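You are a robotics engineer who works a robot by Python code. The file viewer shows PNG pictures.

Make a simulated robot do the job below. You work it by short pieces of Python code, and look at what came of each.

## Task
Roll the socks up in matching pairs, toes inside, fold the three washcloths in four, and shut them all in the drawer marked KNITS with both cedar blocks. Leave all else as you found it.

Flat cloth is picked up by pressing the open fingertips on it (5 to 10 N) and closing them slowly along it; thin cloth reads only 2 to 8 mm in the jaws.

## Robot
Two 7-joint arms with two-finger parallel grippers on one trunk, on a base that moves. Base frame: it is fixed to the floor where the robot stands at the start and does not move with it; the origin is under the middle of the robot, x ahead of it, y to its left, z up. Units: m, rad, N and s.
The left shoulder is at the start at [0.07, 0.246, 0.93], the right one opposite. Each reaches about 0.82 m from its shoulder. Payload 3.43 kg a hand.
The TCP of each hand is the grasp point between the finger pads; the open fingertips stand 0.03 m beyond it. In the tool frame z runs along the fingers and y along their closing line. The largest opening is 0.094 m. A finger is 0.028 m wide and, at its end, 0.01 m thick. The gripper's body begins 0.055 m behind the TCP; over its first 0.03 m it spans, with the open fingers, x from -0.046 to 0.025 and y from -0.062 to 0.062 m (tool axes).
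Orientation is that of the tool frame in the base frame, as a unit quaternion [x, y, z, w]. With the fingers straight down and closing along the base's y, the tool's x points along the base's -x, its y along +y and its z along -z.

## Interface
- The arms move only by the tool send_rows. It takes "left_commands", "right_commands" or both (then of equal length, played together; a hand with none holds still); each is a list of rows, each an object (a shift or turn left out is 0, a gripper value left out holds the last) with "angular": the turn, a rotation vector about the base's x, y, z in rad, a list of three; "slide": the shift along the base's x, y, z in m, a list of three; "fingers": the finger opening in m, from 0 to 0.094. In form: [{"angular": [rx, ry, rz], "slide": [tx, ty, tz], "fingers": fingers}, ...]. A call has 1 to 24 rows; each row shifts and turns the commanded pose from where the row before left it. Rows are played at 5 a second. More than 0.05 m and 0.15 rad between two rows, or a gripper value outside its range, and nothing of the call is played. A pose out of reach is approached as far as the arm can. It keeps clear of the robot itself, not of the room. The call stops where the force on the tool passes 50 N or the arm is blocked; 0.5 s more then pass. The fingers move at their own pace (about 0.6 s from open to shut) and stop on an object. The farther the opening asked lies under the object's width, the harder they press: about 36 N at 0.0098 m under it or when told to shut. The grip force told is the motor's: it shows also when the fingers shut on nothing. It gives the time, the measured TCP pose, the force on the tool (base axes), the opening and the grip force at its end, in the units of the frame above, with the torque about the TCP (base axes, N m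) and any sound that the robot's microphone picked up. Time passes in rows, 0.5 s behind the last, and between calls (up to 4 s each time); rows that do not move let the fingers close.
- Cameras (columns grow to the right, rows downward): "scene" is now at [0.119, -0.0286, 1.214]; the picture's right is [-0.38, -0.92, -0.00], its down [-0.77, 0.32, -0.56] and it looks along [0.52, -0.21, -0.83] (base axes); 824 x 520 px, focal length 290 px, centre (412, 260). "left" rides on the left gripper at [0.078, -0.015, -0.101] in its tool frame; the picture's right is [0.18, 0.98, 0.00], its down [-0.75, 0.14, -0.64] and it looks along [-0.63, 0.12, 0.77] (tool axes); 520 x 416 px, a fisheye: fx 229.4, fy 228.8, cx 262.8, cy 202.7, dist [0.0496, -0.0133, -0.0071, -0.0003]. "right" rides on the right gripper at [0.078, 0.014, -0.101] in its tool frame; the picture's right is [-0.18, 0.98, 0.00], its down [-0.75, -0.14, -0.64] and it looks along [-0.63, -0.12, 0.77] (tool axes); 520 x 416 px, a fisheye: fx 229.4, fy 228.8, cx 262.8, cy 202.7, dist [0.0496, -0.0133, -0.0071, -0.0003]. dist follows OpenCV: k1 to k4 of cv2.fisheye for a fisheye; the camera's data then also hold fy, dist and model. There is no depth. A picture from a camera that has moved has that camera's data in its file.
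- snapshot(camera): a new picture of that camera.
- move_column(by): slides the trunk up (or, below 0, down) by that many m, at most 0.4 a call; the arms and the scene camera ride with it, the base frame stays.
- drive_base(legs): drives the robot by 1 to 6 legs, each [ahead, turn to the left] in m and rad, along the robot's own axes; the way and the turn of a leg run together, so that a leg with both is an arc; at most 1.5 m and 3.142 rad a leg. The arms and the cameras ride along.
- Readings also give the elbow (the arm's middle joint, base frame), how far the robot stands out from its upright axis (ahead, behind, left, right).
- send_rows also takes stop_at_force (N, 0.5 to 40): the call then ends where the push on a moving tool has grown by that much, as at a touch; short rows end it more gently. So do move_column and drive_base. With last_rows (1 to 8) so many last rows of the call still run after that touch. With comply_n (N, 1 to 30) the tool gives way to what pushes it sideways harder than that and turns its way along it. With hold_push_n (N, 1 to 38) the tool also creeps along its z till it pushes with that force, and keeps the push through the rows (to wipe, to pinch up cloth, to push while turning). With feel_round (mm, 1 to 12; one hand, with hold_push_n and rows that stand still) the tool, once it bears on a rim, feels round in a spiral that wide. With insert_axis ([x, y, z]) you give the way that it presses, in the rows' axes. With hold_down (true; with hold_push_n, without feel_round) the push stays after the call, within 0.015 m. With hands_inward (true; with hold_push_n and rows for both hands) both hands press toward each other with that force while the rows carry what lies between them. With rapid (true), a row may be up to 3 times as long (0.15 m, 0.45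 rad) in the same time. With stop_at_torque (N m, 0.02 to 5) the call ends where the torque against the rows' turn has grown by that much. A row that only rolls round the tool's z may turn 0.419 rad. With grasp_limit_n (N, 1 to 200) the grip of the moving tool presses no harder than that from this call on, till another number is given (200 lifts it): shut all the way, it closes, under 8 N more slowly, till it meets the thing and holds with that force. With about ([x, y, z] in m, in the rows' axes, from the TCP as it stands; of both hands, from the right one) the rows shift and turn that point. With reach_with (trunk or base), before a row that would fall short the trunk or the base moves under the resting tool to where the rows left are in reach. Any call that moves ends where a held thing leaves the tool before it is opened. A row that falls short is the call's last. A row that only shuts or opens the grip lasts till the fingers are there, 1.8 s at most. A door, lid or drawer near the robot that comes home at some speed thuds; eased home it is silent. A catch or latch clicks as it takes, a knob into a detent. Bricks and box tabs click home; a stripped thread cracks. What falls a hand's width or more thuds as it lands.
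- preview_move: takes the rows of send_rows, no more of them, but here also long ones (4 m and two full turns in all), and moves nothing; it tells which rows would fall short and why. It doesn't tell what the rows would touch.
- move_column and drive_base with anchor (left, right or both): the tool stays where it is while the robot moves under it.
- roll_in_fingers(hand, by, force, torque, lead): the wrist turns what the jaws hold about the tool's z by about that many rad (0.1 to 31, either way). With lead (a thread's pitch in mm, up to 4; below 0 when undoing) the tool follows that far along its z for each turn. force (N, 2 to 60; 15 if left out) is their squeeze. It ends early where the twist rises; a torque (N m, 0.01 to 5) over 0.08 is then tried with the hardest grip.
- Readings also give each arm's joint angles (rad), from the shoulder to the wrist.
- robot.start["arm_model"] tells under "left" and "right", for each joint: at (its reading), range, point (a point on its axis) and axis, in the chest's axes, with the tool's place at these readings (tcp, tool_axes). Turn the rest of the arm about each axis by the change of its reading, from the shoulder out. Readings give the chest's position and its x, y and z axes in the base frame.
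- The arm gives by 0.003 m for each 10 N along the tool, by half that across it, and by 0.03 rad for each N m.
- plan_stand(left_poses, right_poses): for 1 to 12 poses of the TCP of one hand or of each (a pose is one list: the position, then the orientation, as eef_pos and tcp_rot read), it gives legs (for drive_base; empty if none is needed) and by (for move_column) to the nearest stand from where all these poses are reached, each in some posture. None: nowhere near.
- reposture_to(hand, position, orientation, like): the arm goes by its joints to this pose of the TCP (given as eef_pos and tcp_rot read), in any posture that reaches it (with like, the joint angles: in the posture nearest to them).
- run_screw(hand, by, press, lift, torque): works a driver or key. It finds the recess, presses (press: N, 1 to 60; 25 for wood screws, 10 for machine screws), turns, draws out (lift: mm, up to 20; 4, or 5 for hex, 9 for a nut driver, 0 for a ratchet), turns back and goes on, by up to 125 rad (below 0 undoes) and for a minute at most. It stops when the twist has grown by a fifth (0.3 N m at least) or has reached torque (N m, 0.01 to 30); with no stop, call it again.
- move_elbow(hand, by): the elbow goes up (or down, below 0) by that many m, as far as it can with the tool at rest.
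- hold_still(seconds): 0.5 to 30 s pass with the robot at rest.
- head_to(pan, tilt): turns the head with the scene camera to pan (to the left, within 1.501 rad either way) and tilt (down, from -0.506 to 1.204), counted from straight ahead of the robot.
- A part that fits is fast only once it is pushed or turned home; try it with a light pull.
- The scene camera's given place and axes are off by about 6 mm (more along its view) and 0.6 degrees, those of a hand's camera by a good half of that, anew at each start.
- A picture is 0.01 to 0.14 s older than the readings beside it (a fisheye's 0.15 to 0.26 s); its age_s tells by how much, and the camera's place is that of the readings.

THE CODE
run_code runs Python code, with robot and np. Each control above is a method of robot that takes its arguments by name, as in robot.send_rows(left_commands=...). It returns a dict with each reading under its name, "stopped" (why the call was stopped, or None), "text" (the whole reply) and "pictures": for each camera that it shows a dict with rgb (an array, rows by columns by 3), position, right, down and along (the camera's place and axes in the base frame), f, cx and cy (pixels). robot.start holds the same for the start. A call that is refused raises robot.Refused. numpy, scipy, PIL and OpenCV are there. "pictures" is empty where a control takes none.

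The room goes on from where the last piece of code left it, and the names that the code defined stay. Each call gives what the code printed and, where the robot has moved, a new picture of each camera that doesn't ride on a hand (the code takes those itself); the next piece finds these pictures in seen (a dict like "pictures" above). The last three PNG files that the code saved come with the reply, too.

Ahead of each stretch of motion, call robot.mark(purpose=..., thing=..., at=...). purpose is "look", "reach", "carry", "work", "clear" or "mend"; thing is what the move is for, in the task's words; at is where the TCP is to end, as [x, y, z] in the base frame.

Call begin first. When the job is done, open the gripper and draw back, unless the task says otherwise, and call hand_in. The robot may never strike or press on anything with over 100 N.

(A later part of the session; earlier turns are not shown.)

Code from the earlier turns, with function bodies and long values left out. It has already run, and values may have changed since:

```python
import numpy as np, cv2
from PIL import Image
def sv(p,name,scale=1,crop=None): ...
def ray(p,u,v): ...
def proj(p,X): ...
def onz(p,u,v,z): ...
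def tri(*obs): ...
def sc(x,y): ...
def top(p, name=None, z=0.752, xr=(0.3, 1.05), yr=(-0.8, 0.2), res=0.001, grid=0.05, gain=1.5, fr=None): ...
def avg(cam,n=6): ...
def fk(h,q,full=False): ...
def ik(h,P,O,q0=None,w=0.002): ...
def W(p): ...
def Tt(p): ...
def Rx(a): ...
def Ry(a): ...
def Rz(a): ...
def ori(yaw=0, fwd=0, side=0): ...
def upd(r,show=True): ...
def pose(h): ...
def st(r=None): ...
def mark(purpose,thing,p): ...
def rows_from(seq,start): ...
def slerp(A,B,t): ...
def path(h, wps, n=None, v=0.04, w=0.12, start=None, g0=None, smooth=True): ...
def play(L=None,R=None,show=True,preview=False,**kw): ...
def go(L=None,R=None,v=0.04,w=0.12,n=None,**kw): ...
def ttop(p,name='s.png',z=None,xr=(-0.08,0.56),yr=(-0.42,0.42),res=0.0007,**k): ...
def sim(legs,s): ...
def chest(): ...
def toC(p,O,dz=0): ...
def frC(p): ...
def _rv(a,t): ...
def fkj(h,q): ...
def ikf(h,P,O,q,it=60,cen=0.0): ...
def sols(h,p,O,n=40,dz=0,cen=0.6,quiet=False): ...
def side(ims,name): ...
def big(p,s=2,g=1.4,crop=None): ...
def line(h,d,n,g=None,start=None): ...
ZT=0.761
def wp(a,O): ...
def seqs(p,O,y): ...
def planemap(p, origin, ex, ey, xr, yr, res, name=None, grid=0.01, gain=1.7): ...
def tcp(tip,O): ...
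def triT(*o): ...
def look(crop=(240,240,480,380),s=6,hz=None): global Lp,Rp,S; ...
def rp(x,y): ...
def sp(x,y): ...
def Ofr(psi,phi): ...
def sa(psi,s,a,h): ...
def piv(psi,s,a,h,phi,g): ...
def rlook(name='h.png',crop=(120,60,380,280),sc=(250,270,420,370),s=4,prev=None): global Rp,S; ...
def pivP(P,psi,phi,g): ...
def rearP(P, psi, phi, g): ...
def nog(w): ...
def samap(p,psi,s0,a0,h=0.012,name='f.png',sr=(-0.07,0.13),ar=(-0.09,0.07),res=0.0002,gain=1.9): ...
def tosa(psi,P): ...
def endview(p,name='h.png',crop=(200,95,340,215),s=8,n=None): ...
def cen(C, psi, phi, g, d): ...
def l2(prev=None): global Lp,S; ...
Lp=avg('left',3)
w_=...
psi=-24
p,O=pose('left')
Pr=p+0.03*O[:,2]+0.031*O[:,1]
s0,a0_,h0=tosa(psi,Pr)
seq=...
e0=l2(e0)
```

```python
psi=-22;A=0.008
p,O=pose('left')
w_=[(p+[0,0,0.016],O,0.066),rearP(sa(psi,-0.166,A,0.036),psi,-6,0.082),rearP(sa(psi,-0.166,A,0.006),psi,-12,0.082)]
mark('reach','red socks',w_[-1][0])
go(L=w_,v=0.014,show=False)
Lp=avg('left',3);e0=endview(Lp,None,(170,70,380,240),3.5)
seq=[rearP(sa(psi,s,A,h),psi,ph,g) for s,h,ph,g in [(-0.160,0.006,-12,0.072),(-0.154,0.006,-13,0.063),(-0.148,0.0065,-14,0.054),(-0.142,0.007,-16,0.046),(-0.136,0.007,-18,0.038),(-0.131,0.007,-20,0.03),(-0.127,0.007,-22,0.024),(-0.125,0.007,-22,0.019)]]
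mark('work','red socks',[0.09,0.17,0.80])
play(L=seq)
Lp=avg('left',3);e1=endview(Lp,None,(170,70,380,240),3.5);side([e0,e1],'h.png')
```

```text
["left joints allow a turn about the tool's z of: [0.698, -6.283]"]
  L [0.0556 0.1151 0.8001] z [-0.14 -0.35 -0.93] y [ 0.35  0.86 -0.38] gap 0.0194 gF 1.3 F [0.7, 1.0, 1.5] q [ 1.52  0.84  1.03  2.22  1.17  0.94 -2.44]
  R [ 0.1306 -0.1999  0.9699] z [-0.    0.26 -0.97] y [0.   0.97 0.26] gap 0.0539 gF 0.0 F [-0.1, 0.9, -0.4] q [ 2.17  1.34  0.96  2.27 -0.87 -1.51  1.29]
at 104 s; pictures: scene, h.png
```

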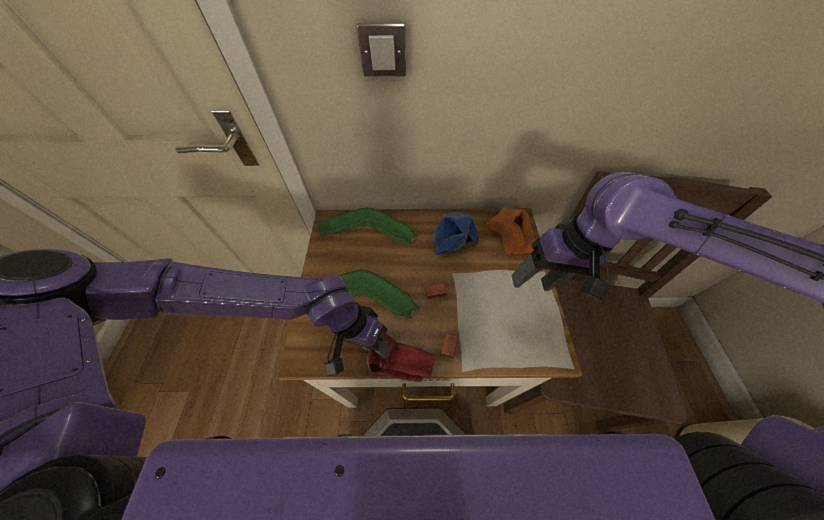

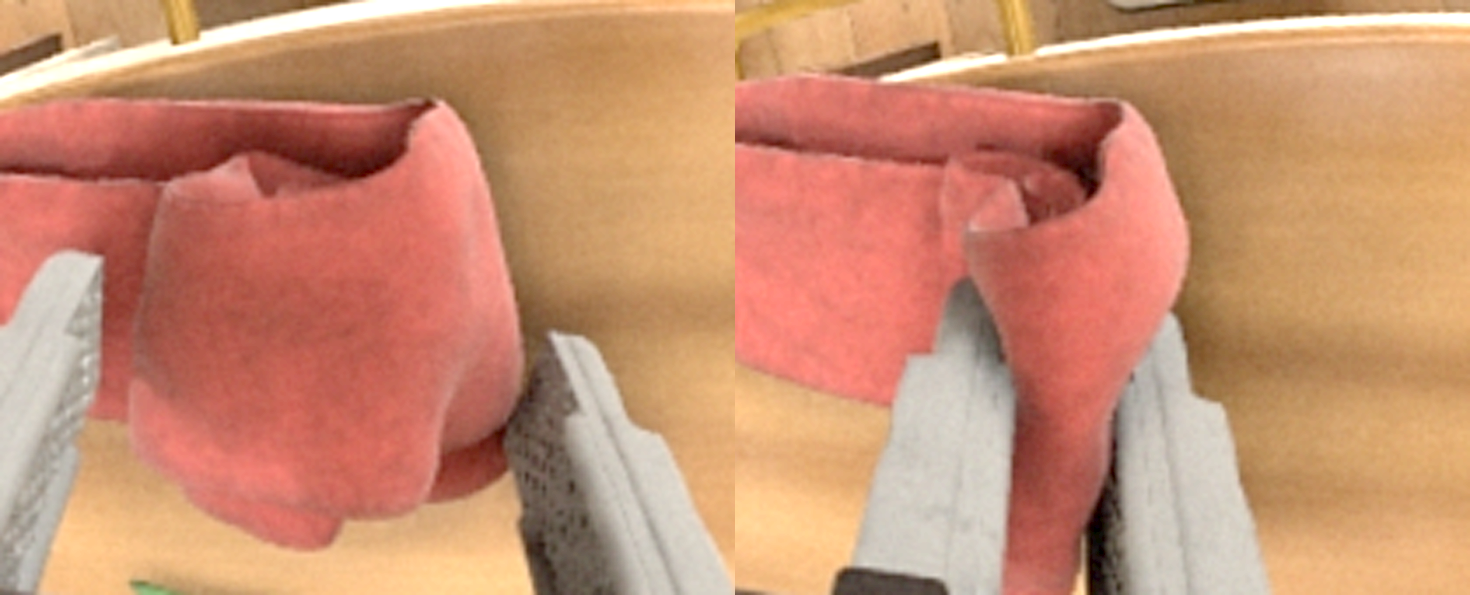

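```python
w_=[cen([0.06,0.14,ZT+0.036],-18,-5,0.015,0.014),cen([0.075,0.19,ZT+0.036],-12,28,0.015,0.014),cen([0.08,0.205,ZT+0.031],-8,56,0.015,0.014)]
mark('work','red socks',w_[-1][0])
go(L=w_,v=0.016,w=0.12)
e0=l2()
```

```text
["left joints allow a turn about the tool's z of: [0.873, -5.76]"]
  L [0.0778 0.1912 0.8005] z [ 0.12  0.82 -0.56] y [0.08 0.55 0.83] gap 0.0154 gF 1.7 F [-2.5, -2.8, 1.2] q [ 1.72 -0.08  0.69  1.86  0.97  2.01 -2.1 ]
  R [ 0.1305 -0.2001  0.9699] z [-0.01  0.26 -0.97] y [0.   0.97 0.26] gap 0.0539 gF 0.1 F [0.0, 0.8, -0.6] q [ 2.13  1.34  0.99  2.27 -0.88 -1.52  1.3 ]
at 108 s; pictures: scene, h.png, s.png
```

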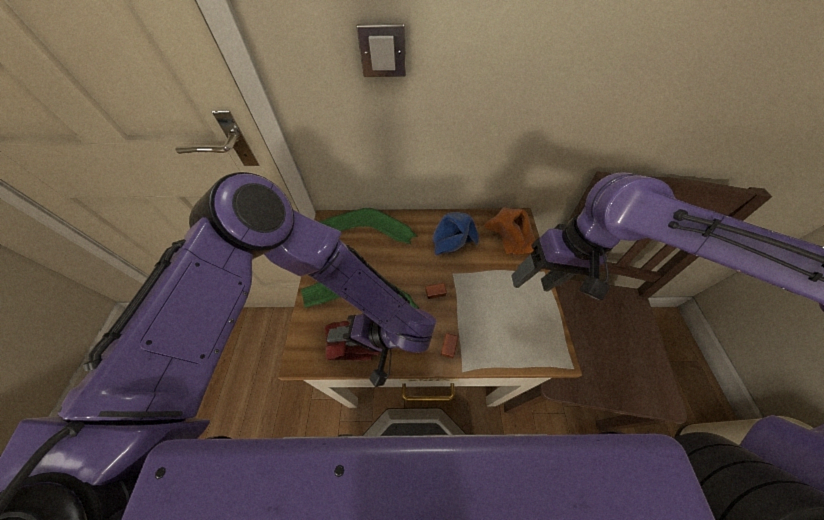

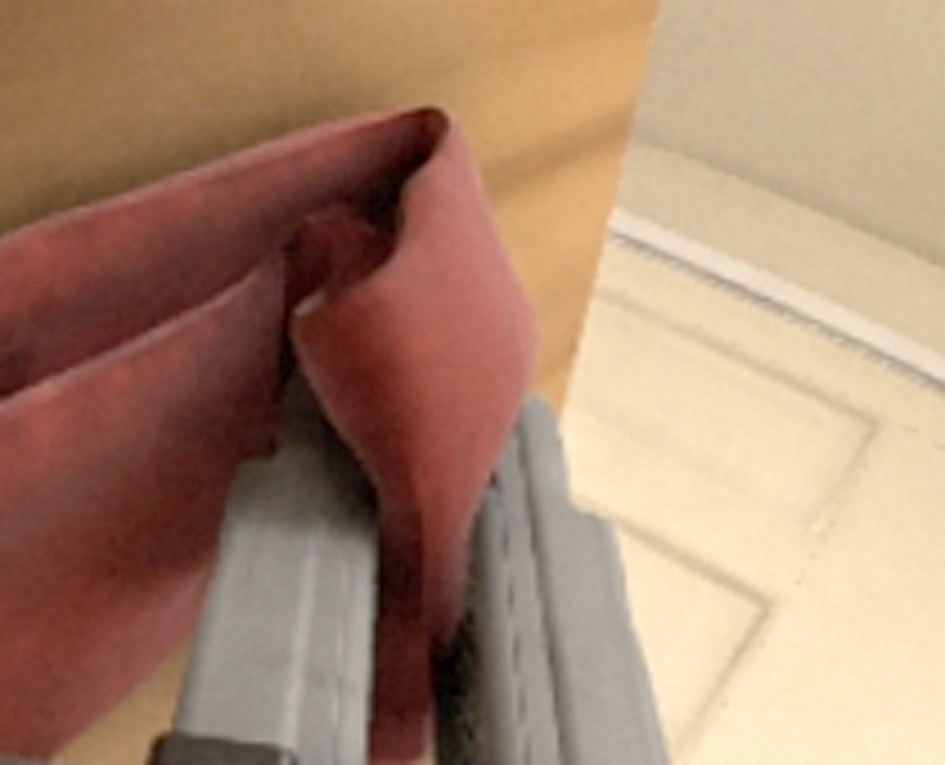

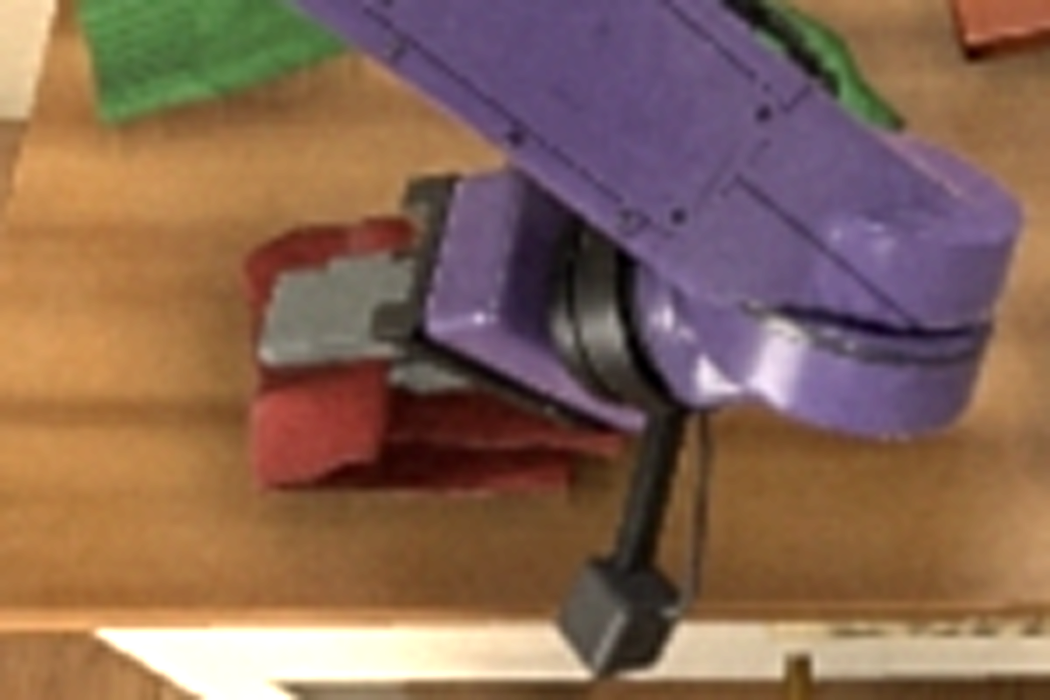

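```python
psi=-8
p,O=pose('left');Pr=p+0.03*O[:,2]+0.0078*O[:,1];s0,a0_,h0=tosa(psi,Pr);print(s0,a0_,h0)
seq=[rearP(sa(psi,s0+ds,a0_,h),psi,ph,g) for ds,h,ph,g in [(0.002,0.031,50,0.018),(0.005,0.033,43,0.022),(0.009,0.034,36,0.028),(0.014,0.033,29,0.035),(0.019,0.032,22,0.043),(0.023,0.031,15,0.052),(0.024,0.036,9,0.06),(0.02,0.046,4,0.07)]]
mark('work','red socks',seq[-1][0])
play(L=seq)
e0=l2()
ttop(Lp,'f.png',z=0.78,xr=(-0.01,0.18),yr=(0.06,0.28),res=0.0003,grid=0.01,gain=1.9);
```

```text
-0.229457990383038 0.05046108011122017 0.029294917546850097
["left joints allow a turn about the tool's z of: [1.047, -6.283]"]
  L [0.0743 0.1638 0.8346] z [ 0.01  0.07 -1.  ] y [0.13 0.99 0.07] gap 0.0696 gF 0.0 F [-0.6, -0.5, -0.3] q [ 1.76  0.71  0.96  2.29  0.94  1.4  -2.08]
  R [ 0.1306 -0.2003  0.9698] z [-0.    0.26 -0.97] y [0.   0.97 0.26] gap 0.0539 gF 0.0 F [-0.3, 0.6, -0.1] q [ 2.13  1.34  0.99  2.27 -0.88 -1.52  1.3 ]
at 110 s; pictures: scene, h.png, s.png, f.png
```

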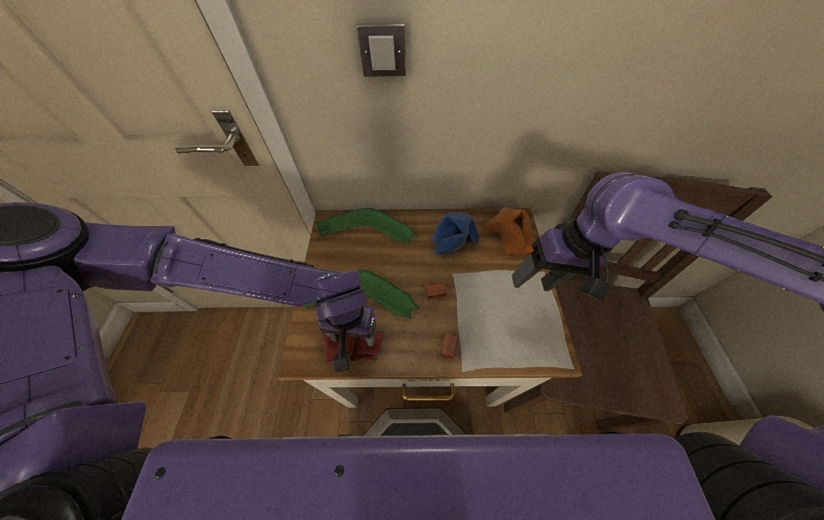

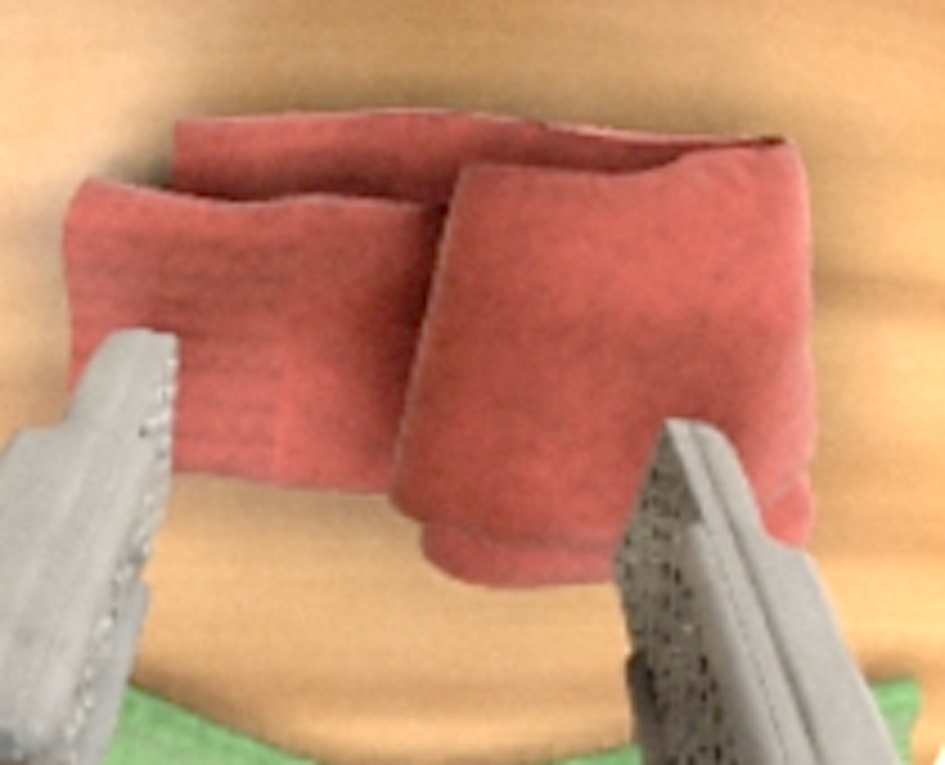

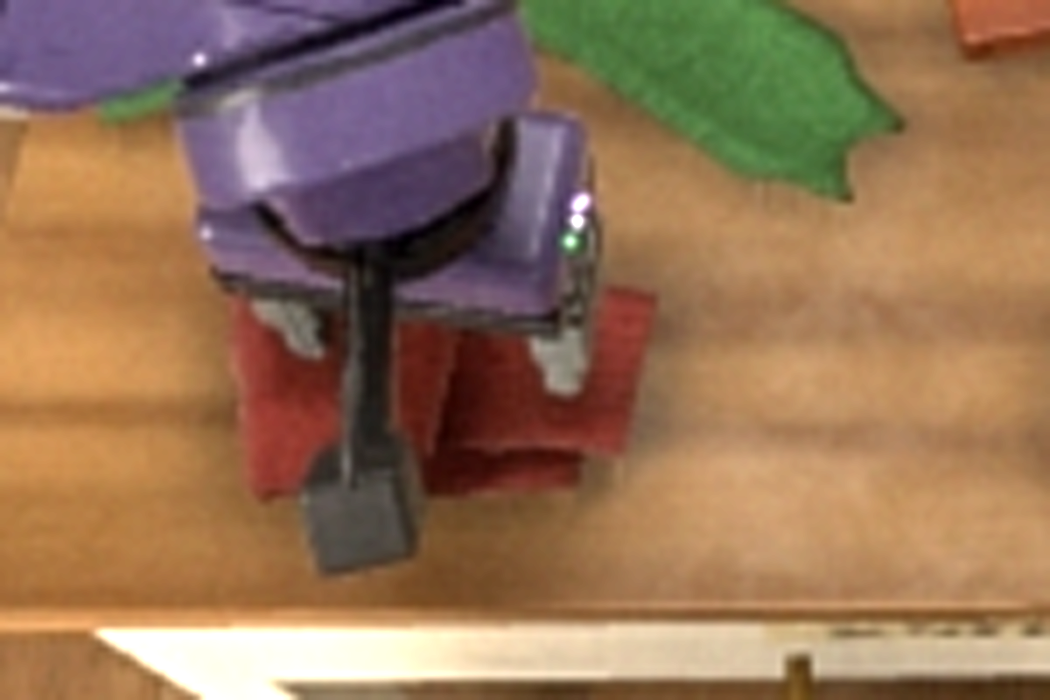

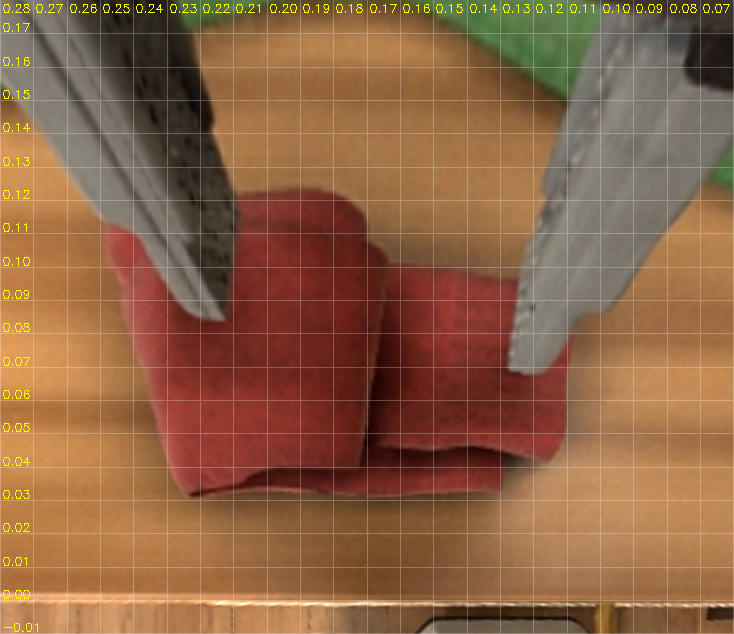

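```python
psi=2;A=0.079
w_=[piv(psi,-0.149,A,0.04,0,0.088),piv(psi,-0.149,A,0.012,-4,0.088),piv(psi,-0.149,A,0.0055,-2,0.088)]
mark('reach','red socks',w_[-1][0])
go(L=w_,v=0.012)
seq=[piv(psi,-0.149,A,0.0055,ph,g) for ph,g in [(-2,0.079),(-1,0.071),(2,0.064),(7,0.058),(14,0.054),(21,0.05),(28,0.047),(35,0.044),(42,0.041),(49,0.038),(55,0.035)]]
mark('work','red socks',seq[-1][0])
play(L=seq[:6],show=False)
Lp=avg('left',3);e0=endview(Lp,None,(170,70,380,240),4.5)
play(L=seq[6:])
e0=l2(e0)
```

```text
["left joints allow a turn about the tool's z of: [6.109, -5.934]"]
  L [0.0719 0.2073 0.7945] z [-0.   -0.03 -1.  ] y [-0.03  1.   -0.03] gap 0.0867 gF 0.0 F [-1.8, 0.6, 1.3] q [ 1.68  0.93  0.88  2.3   0.85  1.24 -2.02]
  R [ 0.1307 -0.2004  0.9698] z [-0.    0.26 -0.97] y [0.   0.97 0.26] gap 0.0539 gF 0.0 F [-0.2, 0.9, -0.3] q [ 2.14  1.34  0.99  2.27 -0.87 -1.52  1.3 ]
["left joints allow a turn about the tool's z of: [0.873, -5.585]"]
  L [0.0739 0.1427 0.8058] z [-0.03  0.82 -0.57] y [-0.02  0.57  0.82] gap 0.0348 gF 0.0 F [-2.8, -2.1, 1.4] q [ 1.68 -0.14  0.77  1.7   1.09  2.09 -2.11]
  R [ 0.1306 -0.1999  0.9699] z [-0.01  0.26 -0.97] y [0.   0.97 0.26] gap 0.0539 gF 0.1 F [0.2, 1.2, 0.0] q [ 2.14  1.34  1.    2.27 -0.87 -1.52  1.3 ]
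at 116 s; pictures: scene, h.png, s.png
```

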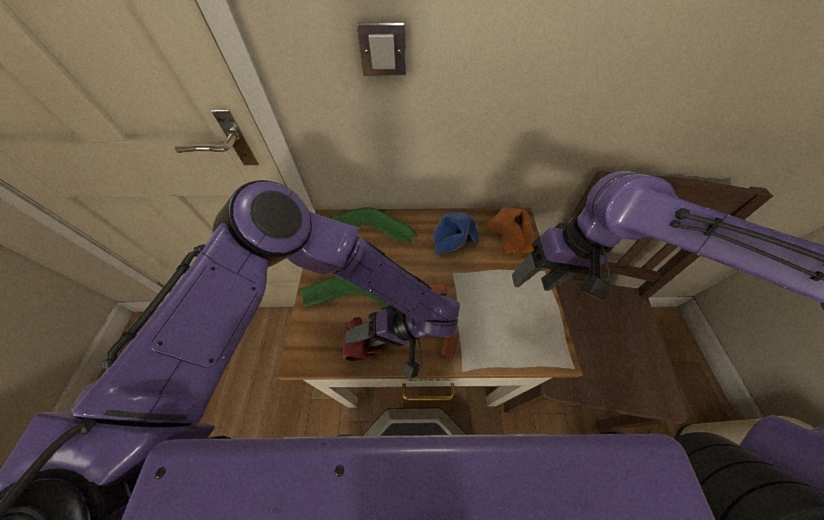

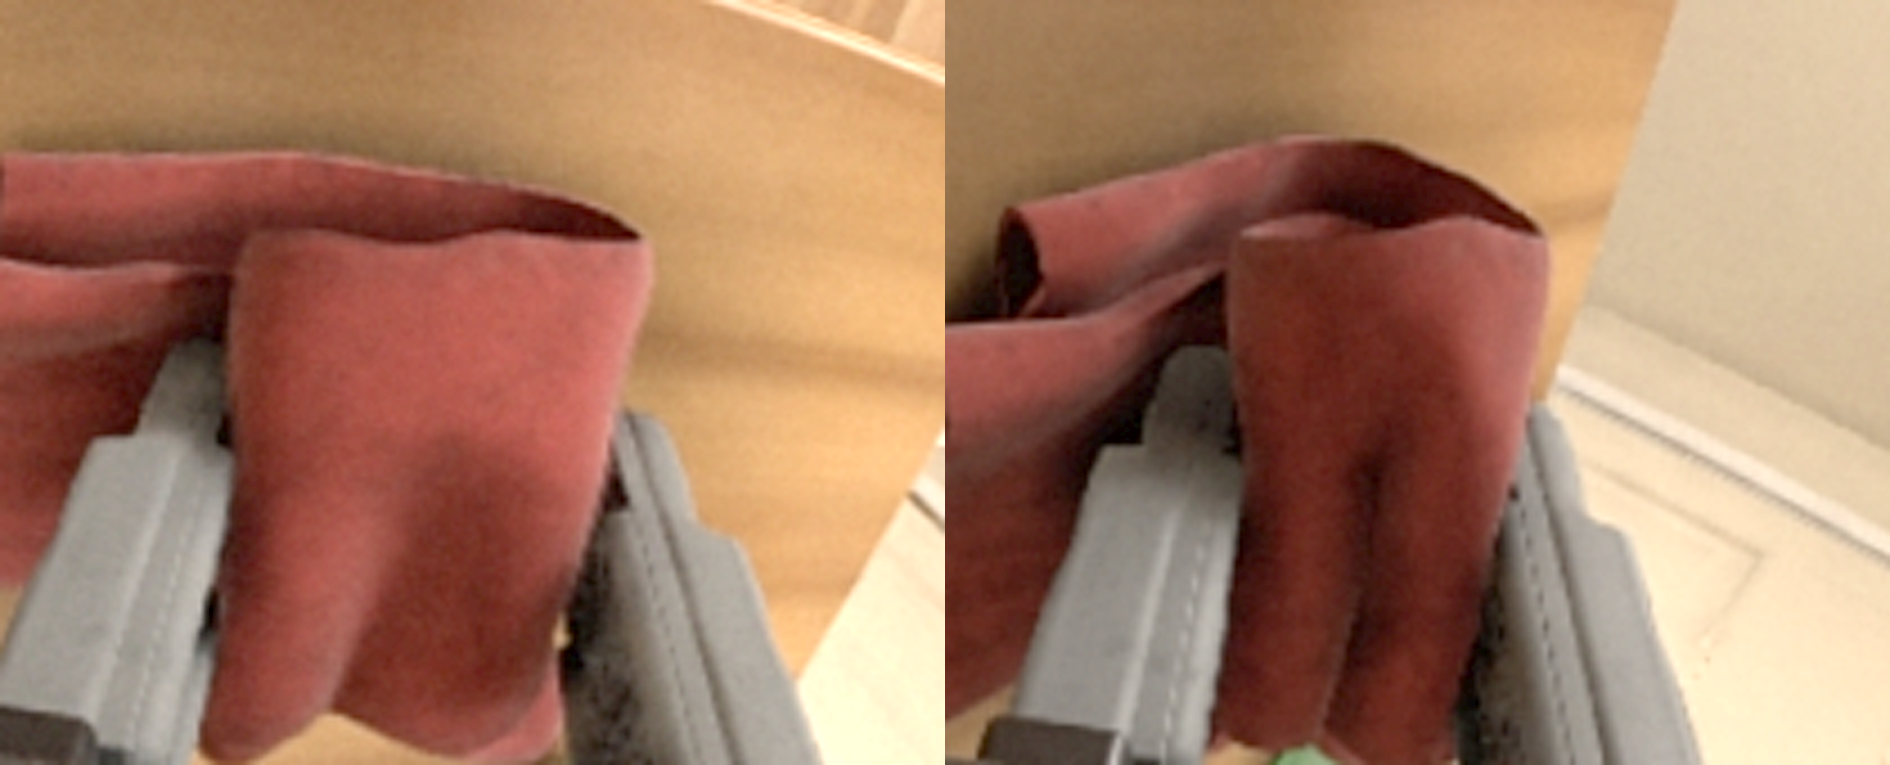

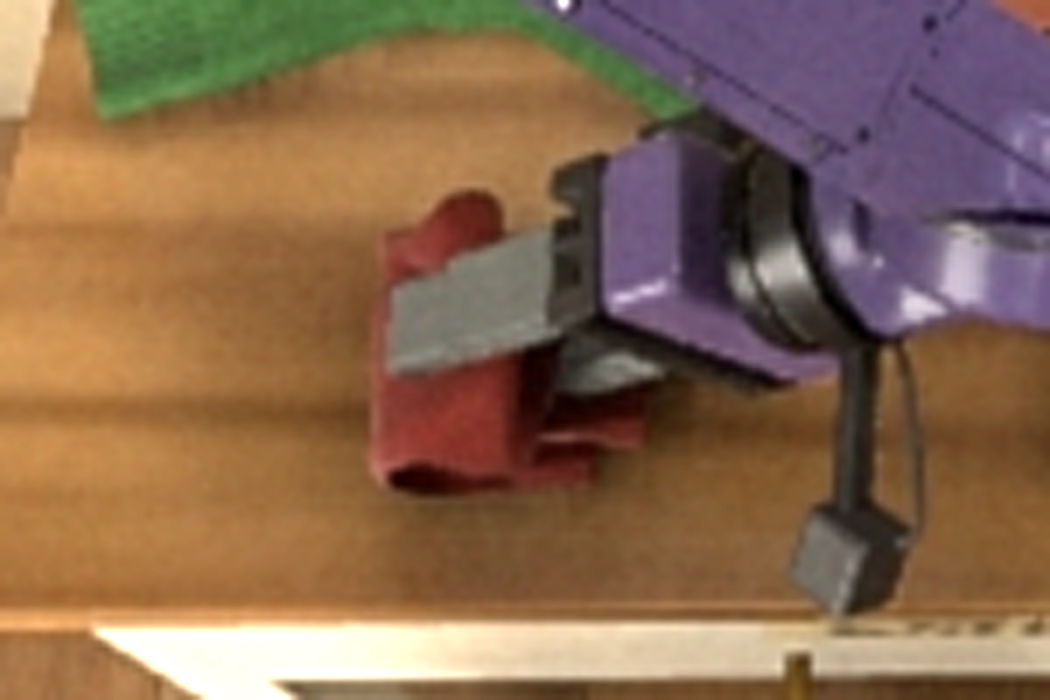

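```python
seq=[rearP(sa(psi,-0.175+ds,A,h),psi,ph,g) for ds,h,ph,g in [(0.002,0.049,52,0.037),(0.006,0.050,47,0.041),(0.013,0.050,41,0.047),(0.021,0.048,35,0.052),(0.030,0.044,28,0.058),(0.038,0.039,21,0.064),(0.045,0.034,15,0.07),(0.046,0.04,10,0.074),(0.042,0.052,5,0.078)]]
mark('work','red socks',seq[-1][0])
play(L=seq)
e0=l2()
ttop(Lp,'f.png',z=0.78,xr=(-0.01,0.18),yr=(0.02,0.24),res=0.0003,grid=0.01,gain=1.9);
```

```text
["left joints allow a turn about the tool's z of: [1.222, -6.109]"]
  L [0.0757 0.0942 0.8405] z [-0.    0.08 -1.  ] y [-0.03  1.    0.08] gap 0.0777 gF 0.0 F [-0.5, -0.2, 0.5] q [ 1.63  0.48  1.14  2.15  0.96  1.53 -1.88]
  R [ 0.1306 -0.2003  0.9697] z [-0.    0.26 -0.97] y [0.   0.97 0.26] gap 0.0539 gF 0.1 F [-0.4, 1.0, 0.0] q [ 2.14  1.34  0.99  2.27 -0.88 -1.52  1.3 ]
at 118 s; pictures: scene, h.png, s.png, f.png
```

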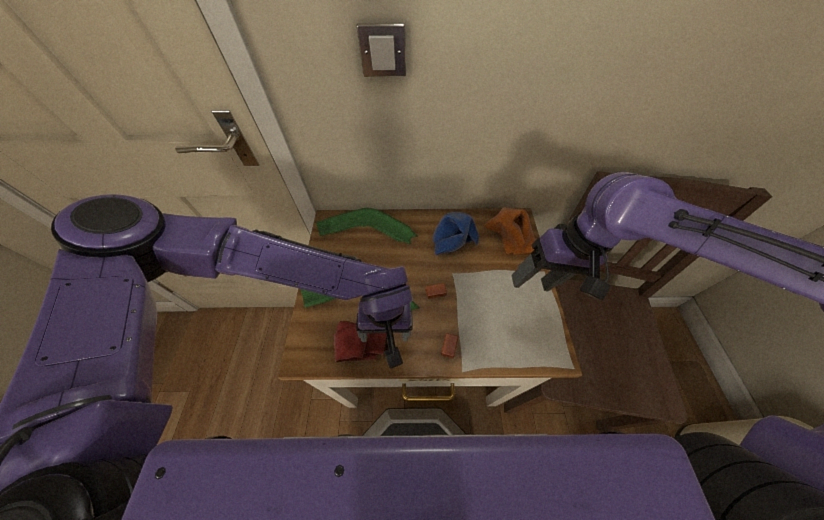

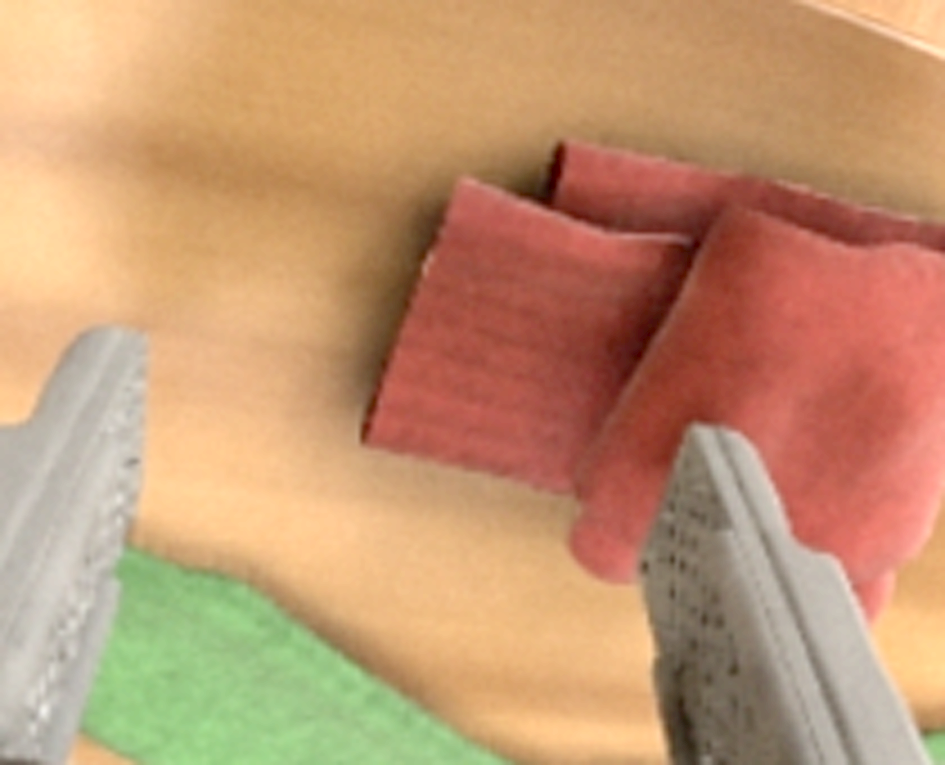

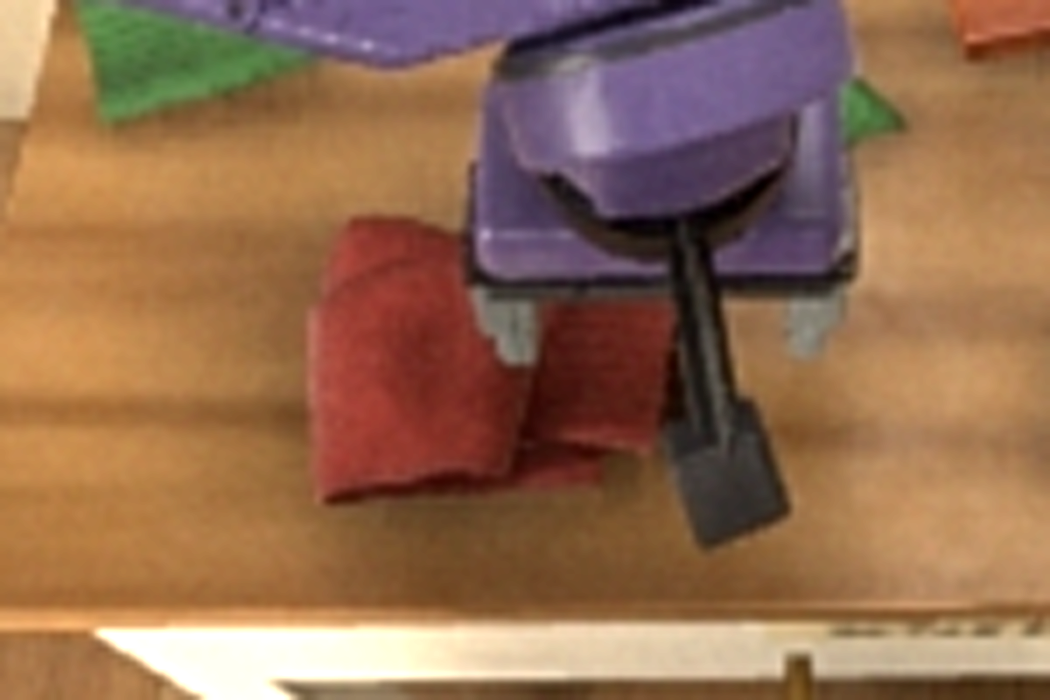

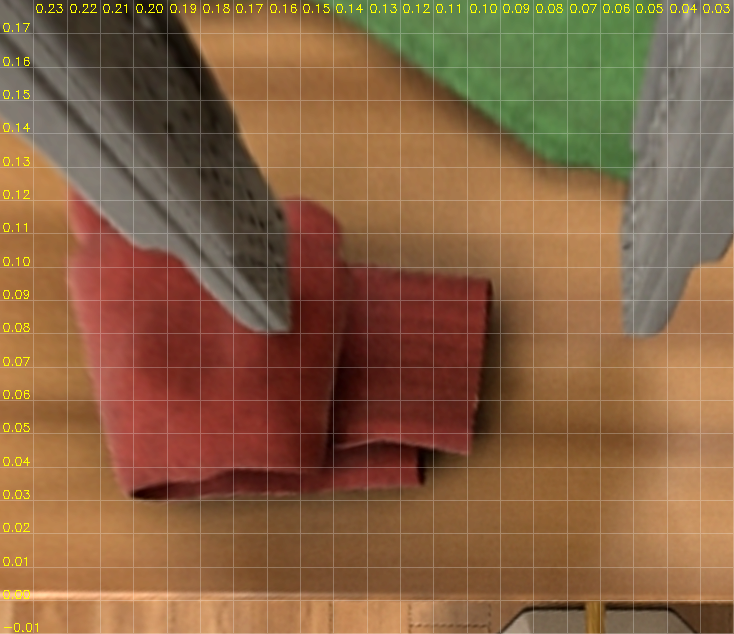

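```python
psi=2;A=0.08
def frontP(P,psi,phi,g):  # P = inner tip edge of the front finger
    O=Ofr(psi,phi); return (np.asarray(P)-0.03*O[:,2]+(g/2)*O[:,1],O,g)
w_=[frontP(sa(psi,-0.178,A,0.052),psi,-14,0.044),frontP(sa(psi,-0.180,A,0.018),psi,-17,0.044)]
mark('mend','red socks',w_[-1][0])
go(L=w_,v=0.016,show=False)
Lp=avg('left',3);e0=endview(Lp,None,(170,70,380,240),4.5)
seq=[frontP(sa(psi,-0.180,A,0.017),psi,ph,g) for ph,g in [(-19,0.037),(-22,0.03),(-24,0.023),(-24,0.016),(-24,0.01),(-24,0.004)]]
play(L=seq)
e0=l2(e0)
```

```text
["left joints allow a turn about the tool's z of: [4.189, -5.411]"]
  L [0.0727 0.1965 0.8044] z [ 0.02 -0.4  -0.91] y [-0.04  0.91 -0.4 ] gap 0.009 gF 22.8 F [-1.0, 1.4, 1.1] q [ 1.51  1.22  1.02  2.32  1.07  0.9  -2.24]
  R [ 0.1304 -0.2     0.9699] z [-0.    0.26 -0.97] y [0.   0.97 0.26] gap 0.0539 gF 0.1 F [-0.4, 1.1, -0.4] q [ 2.14  1.34  0.99  2.27 -0.87 -1.52  1.3 ]
at 123 s; pictures: scene, h.png, s.png
```

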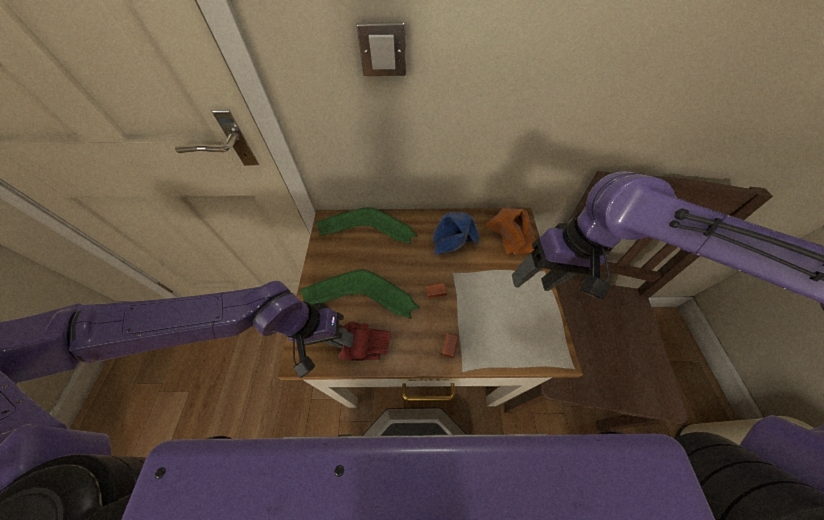

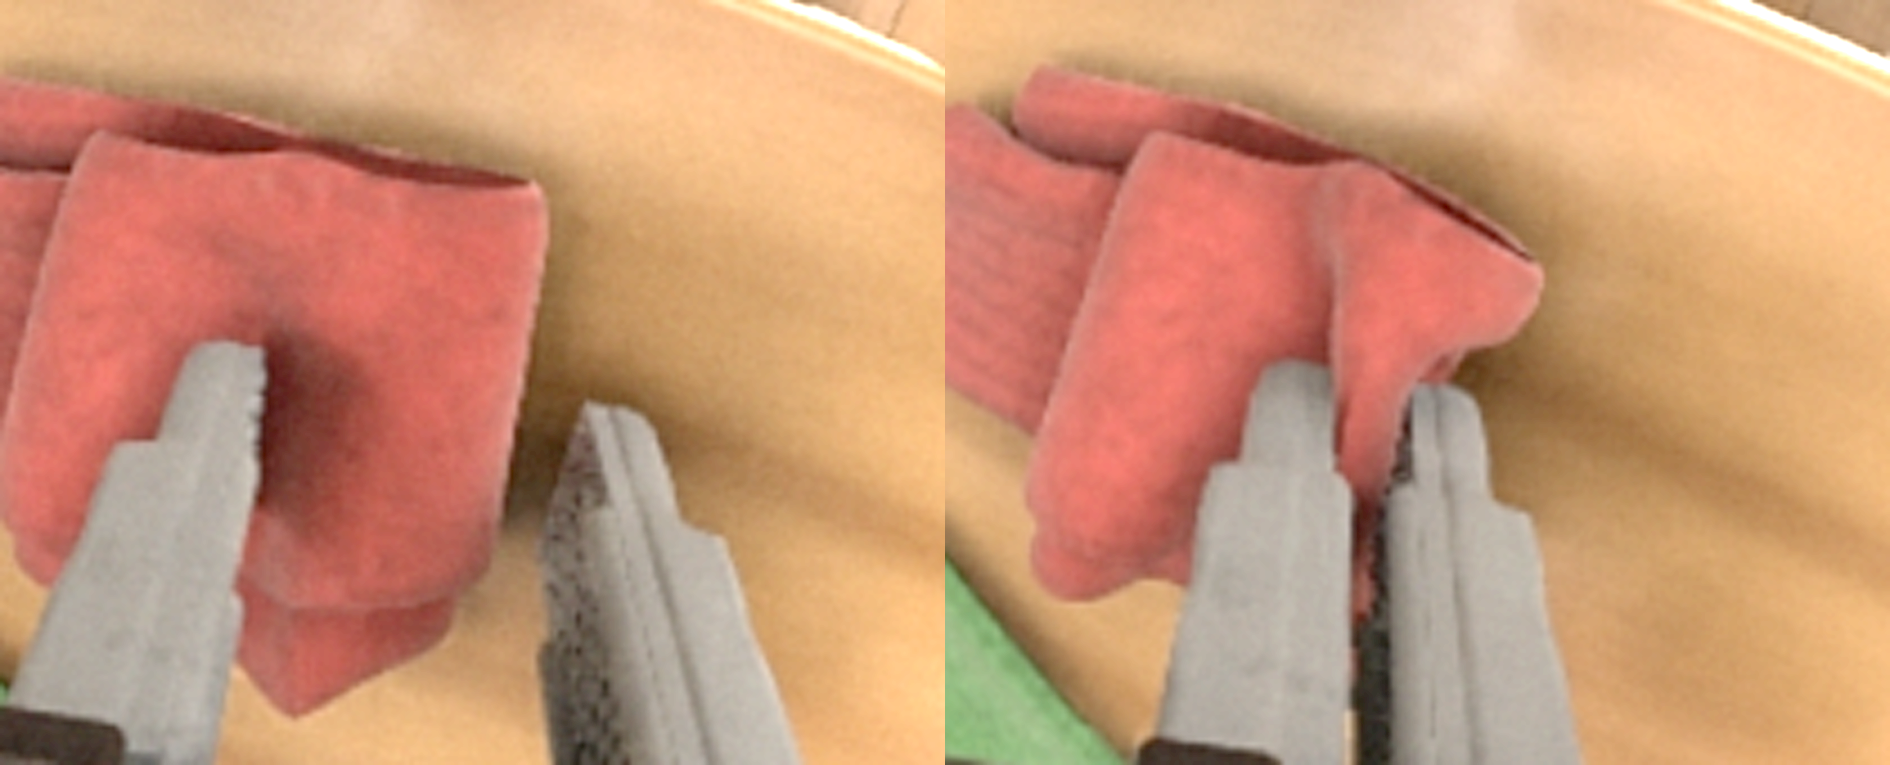

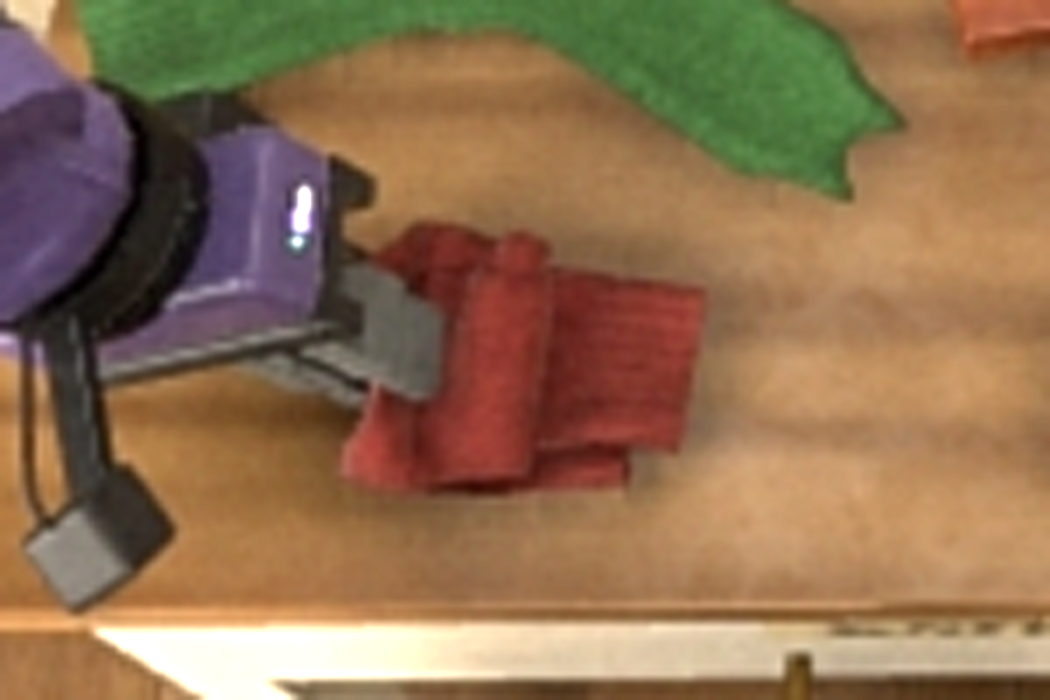

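```python
def tipP(P,psi,phi,g=None):
    O=Ofr(psi,phi); return (np.asarray(P)-0.03*O[:,2],O,g)
w_=[tipP(sa(psi,s,A,h),psi,ph) for s,h,ph in [(-0.170,0.036,-6),(-0.148,0.05,18),(-0.125,0.046,40),(-0.108,0.03,56)]]
mark('work','red socks',w_[-1][0])
go(L=w_[:2],v=0.012,w=0.11,show=False)
Lp=avg('left',3);e0=endview(Lp,None,(170,70,380,240),4.5)
go(L=w_[2:],v=0.012,w=0.11)
e0=l2(e0)
```

```text
["left joints allow a turn about the tool's z of: [0.698, -5.585]"]
  L [0.077  0.0864 0.8074] z [-0.03  0.83 -0.56] y [-0.02  0.56  0.83] gap 0.0081 gF 19.8 F [-2.3, -1.5, 1.9] q [ 1.62 -0.3   0.81  1.48  1.07  2.22 -2.24]
  R [ 0.1305 -0.2     0.9698] z [-0.    0.26 -0.97] y [0.   0.97 0.26] gap 0.0539 gF 0.0 F [0.0, 0.9, -0.6] q [ 2.13  1.34  0.99  2.27 -0.88 -1.52  1.3 ]
at 127 s; pictures: scene, h.png, s.png
```

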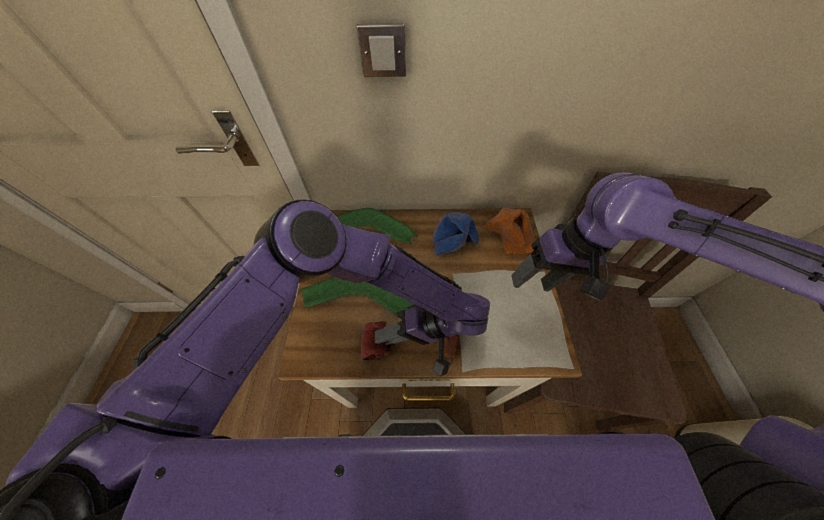

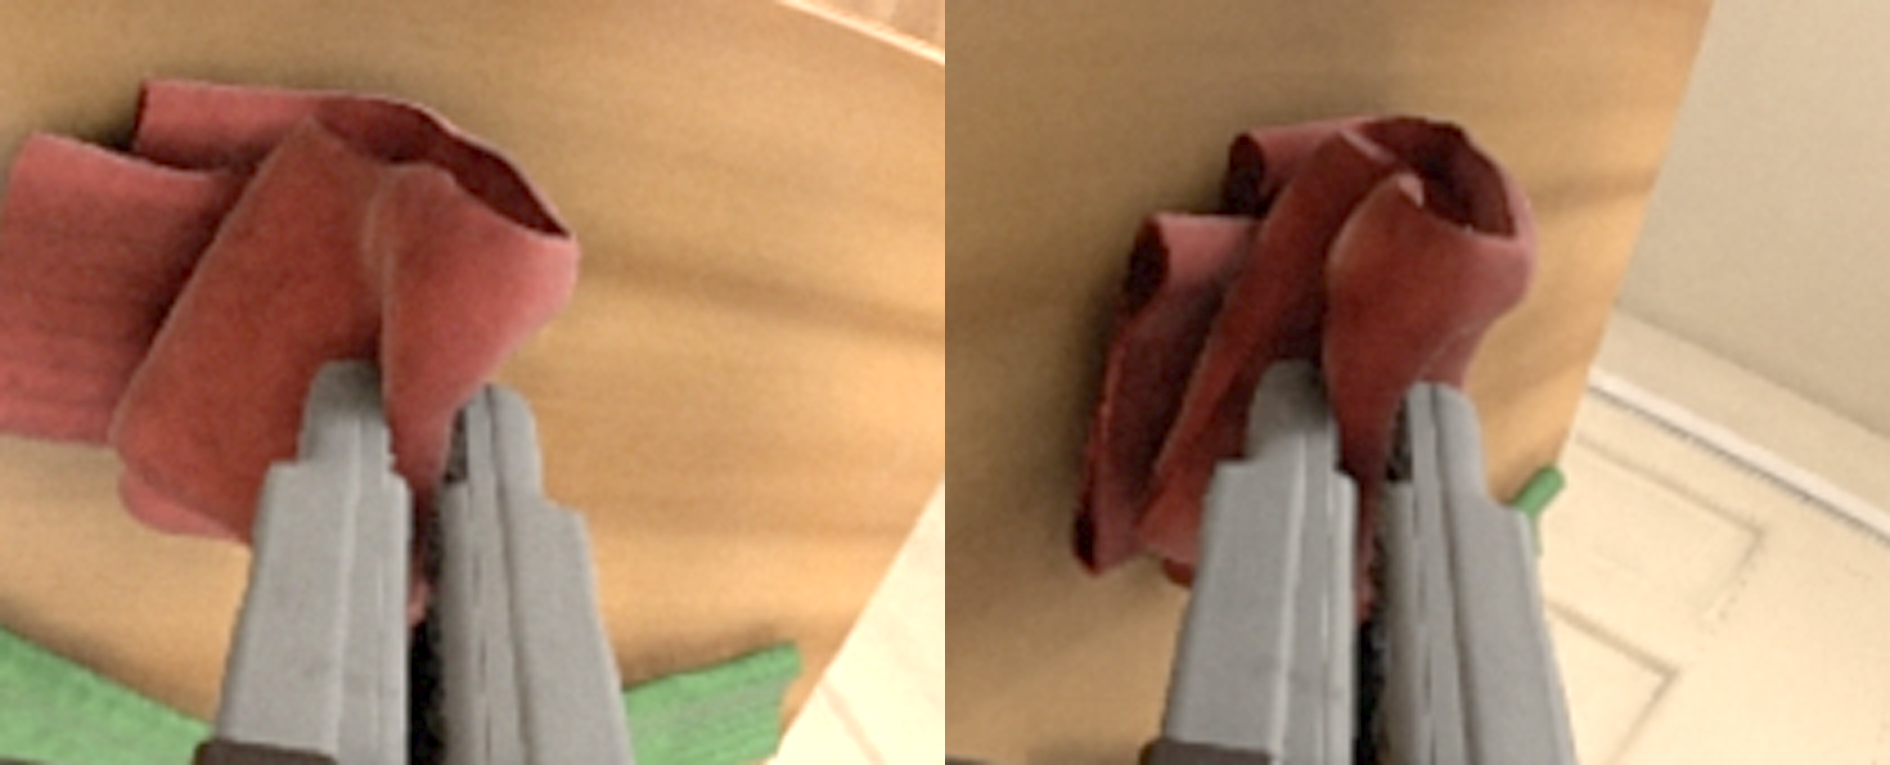

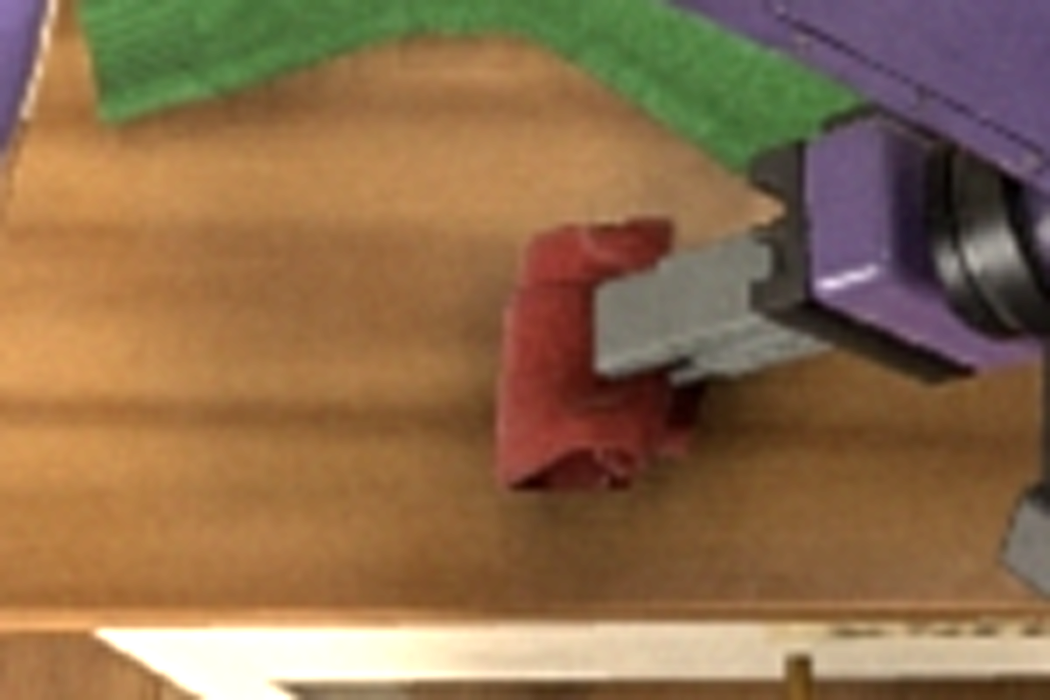

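```python
w_=[tipP(sa(psi,-0.116,A,0.05),psi,52),tipP(sa(psi,-0.122,A,0.066),psi,45)]
mark('work','red socks',w_[-1][0])
go(L=w_,v=0.012,w=0.11)
Lp=avg('left',6);endview(Lp,'h.png',(170,70,330,230),7)
S=avg('scene',8);Image.fromarray(big(S,12,2.2,(340,305,430,375))).save('s.png')
Rp=avg('right',4);Image.fromarray(big(Rp,2,1.8)).save('r.png')
```

```text
["left joints allow a turn about the tool's z of: [0.873, -5.585]"]
  L [0.077  0.1031 0.8487] z [-0.03  0.71 -0.7 ] y [-0.03  0.7   0.71] gap 0.0081 gF 19.9 F [-2.5, -1.3, 0.2] q [ 1.74 -0.05  0.96  1.77  1.06  2.12 -2.12]
  R [ 0.1306 -0.2004  0.9698] z [-0.    0.26 -0.97] y [0.   0.97 0.26] gap 0.0539 gF 0.0 F [-0.2, 0.7, -0.8] q [ 2.13  1.34  0.99  2.27 -0.88 -1.52  1.3 ]
at 128 s; pictures: scene, h.png, s.png, r.png
```

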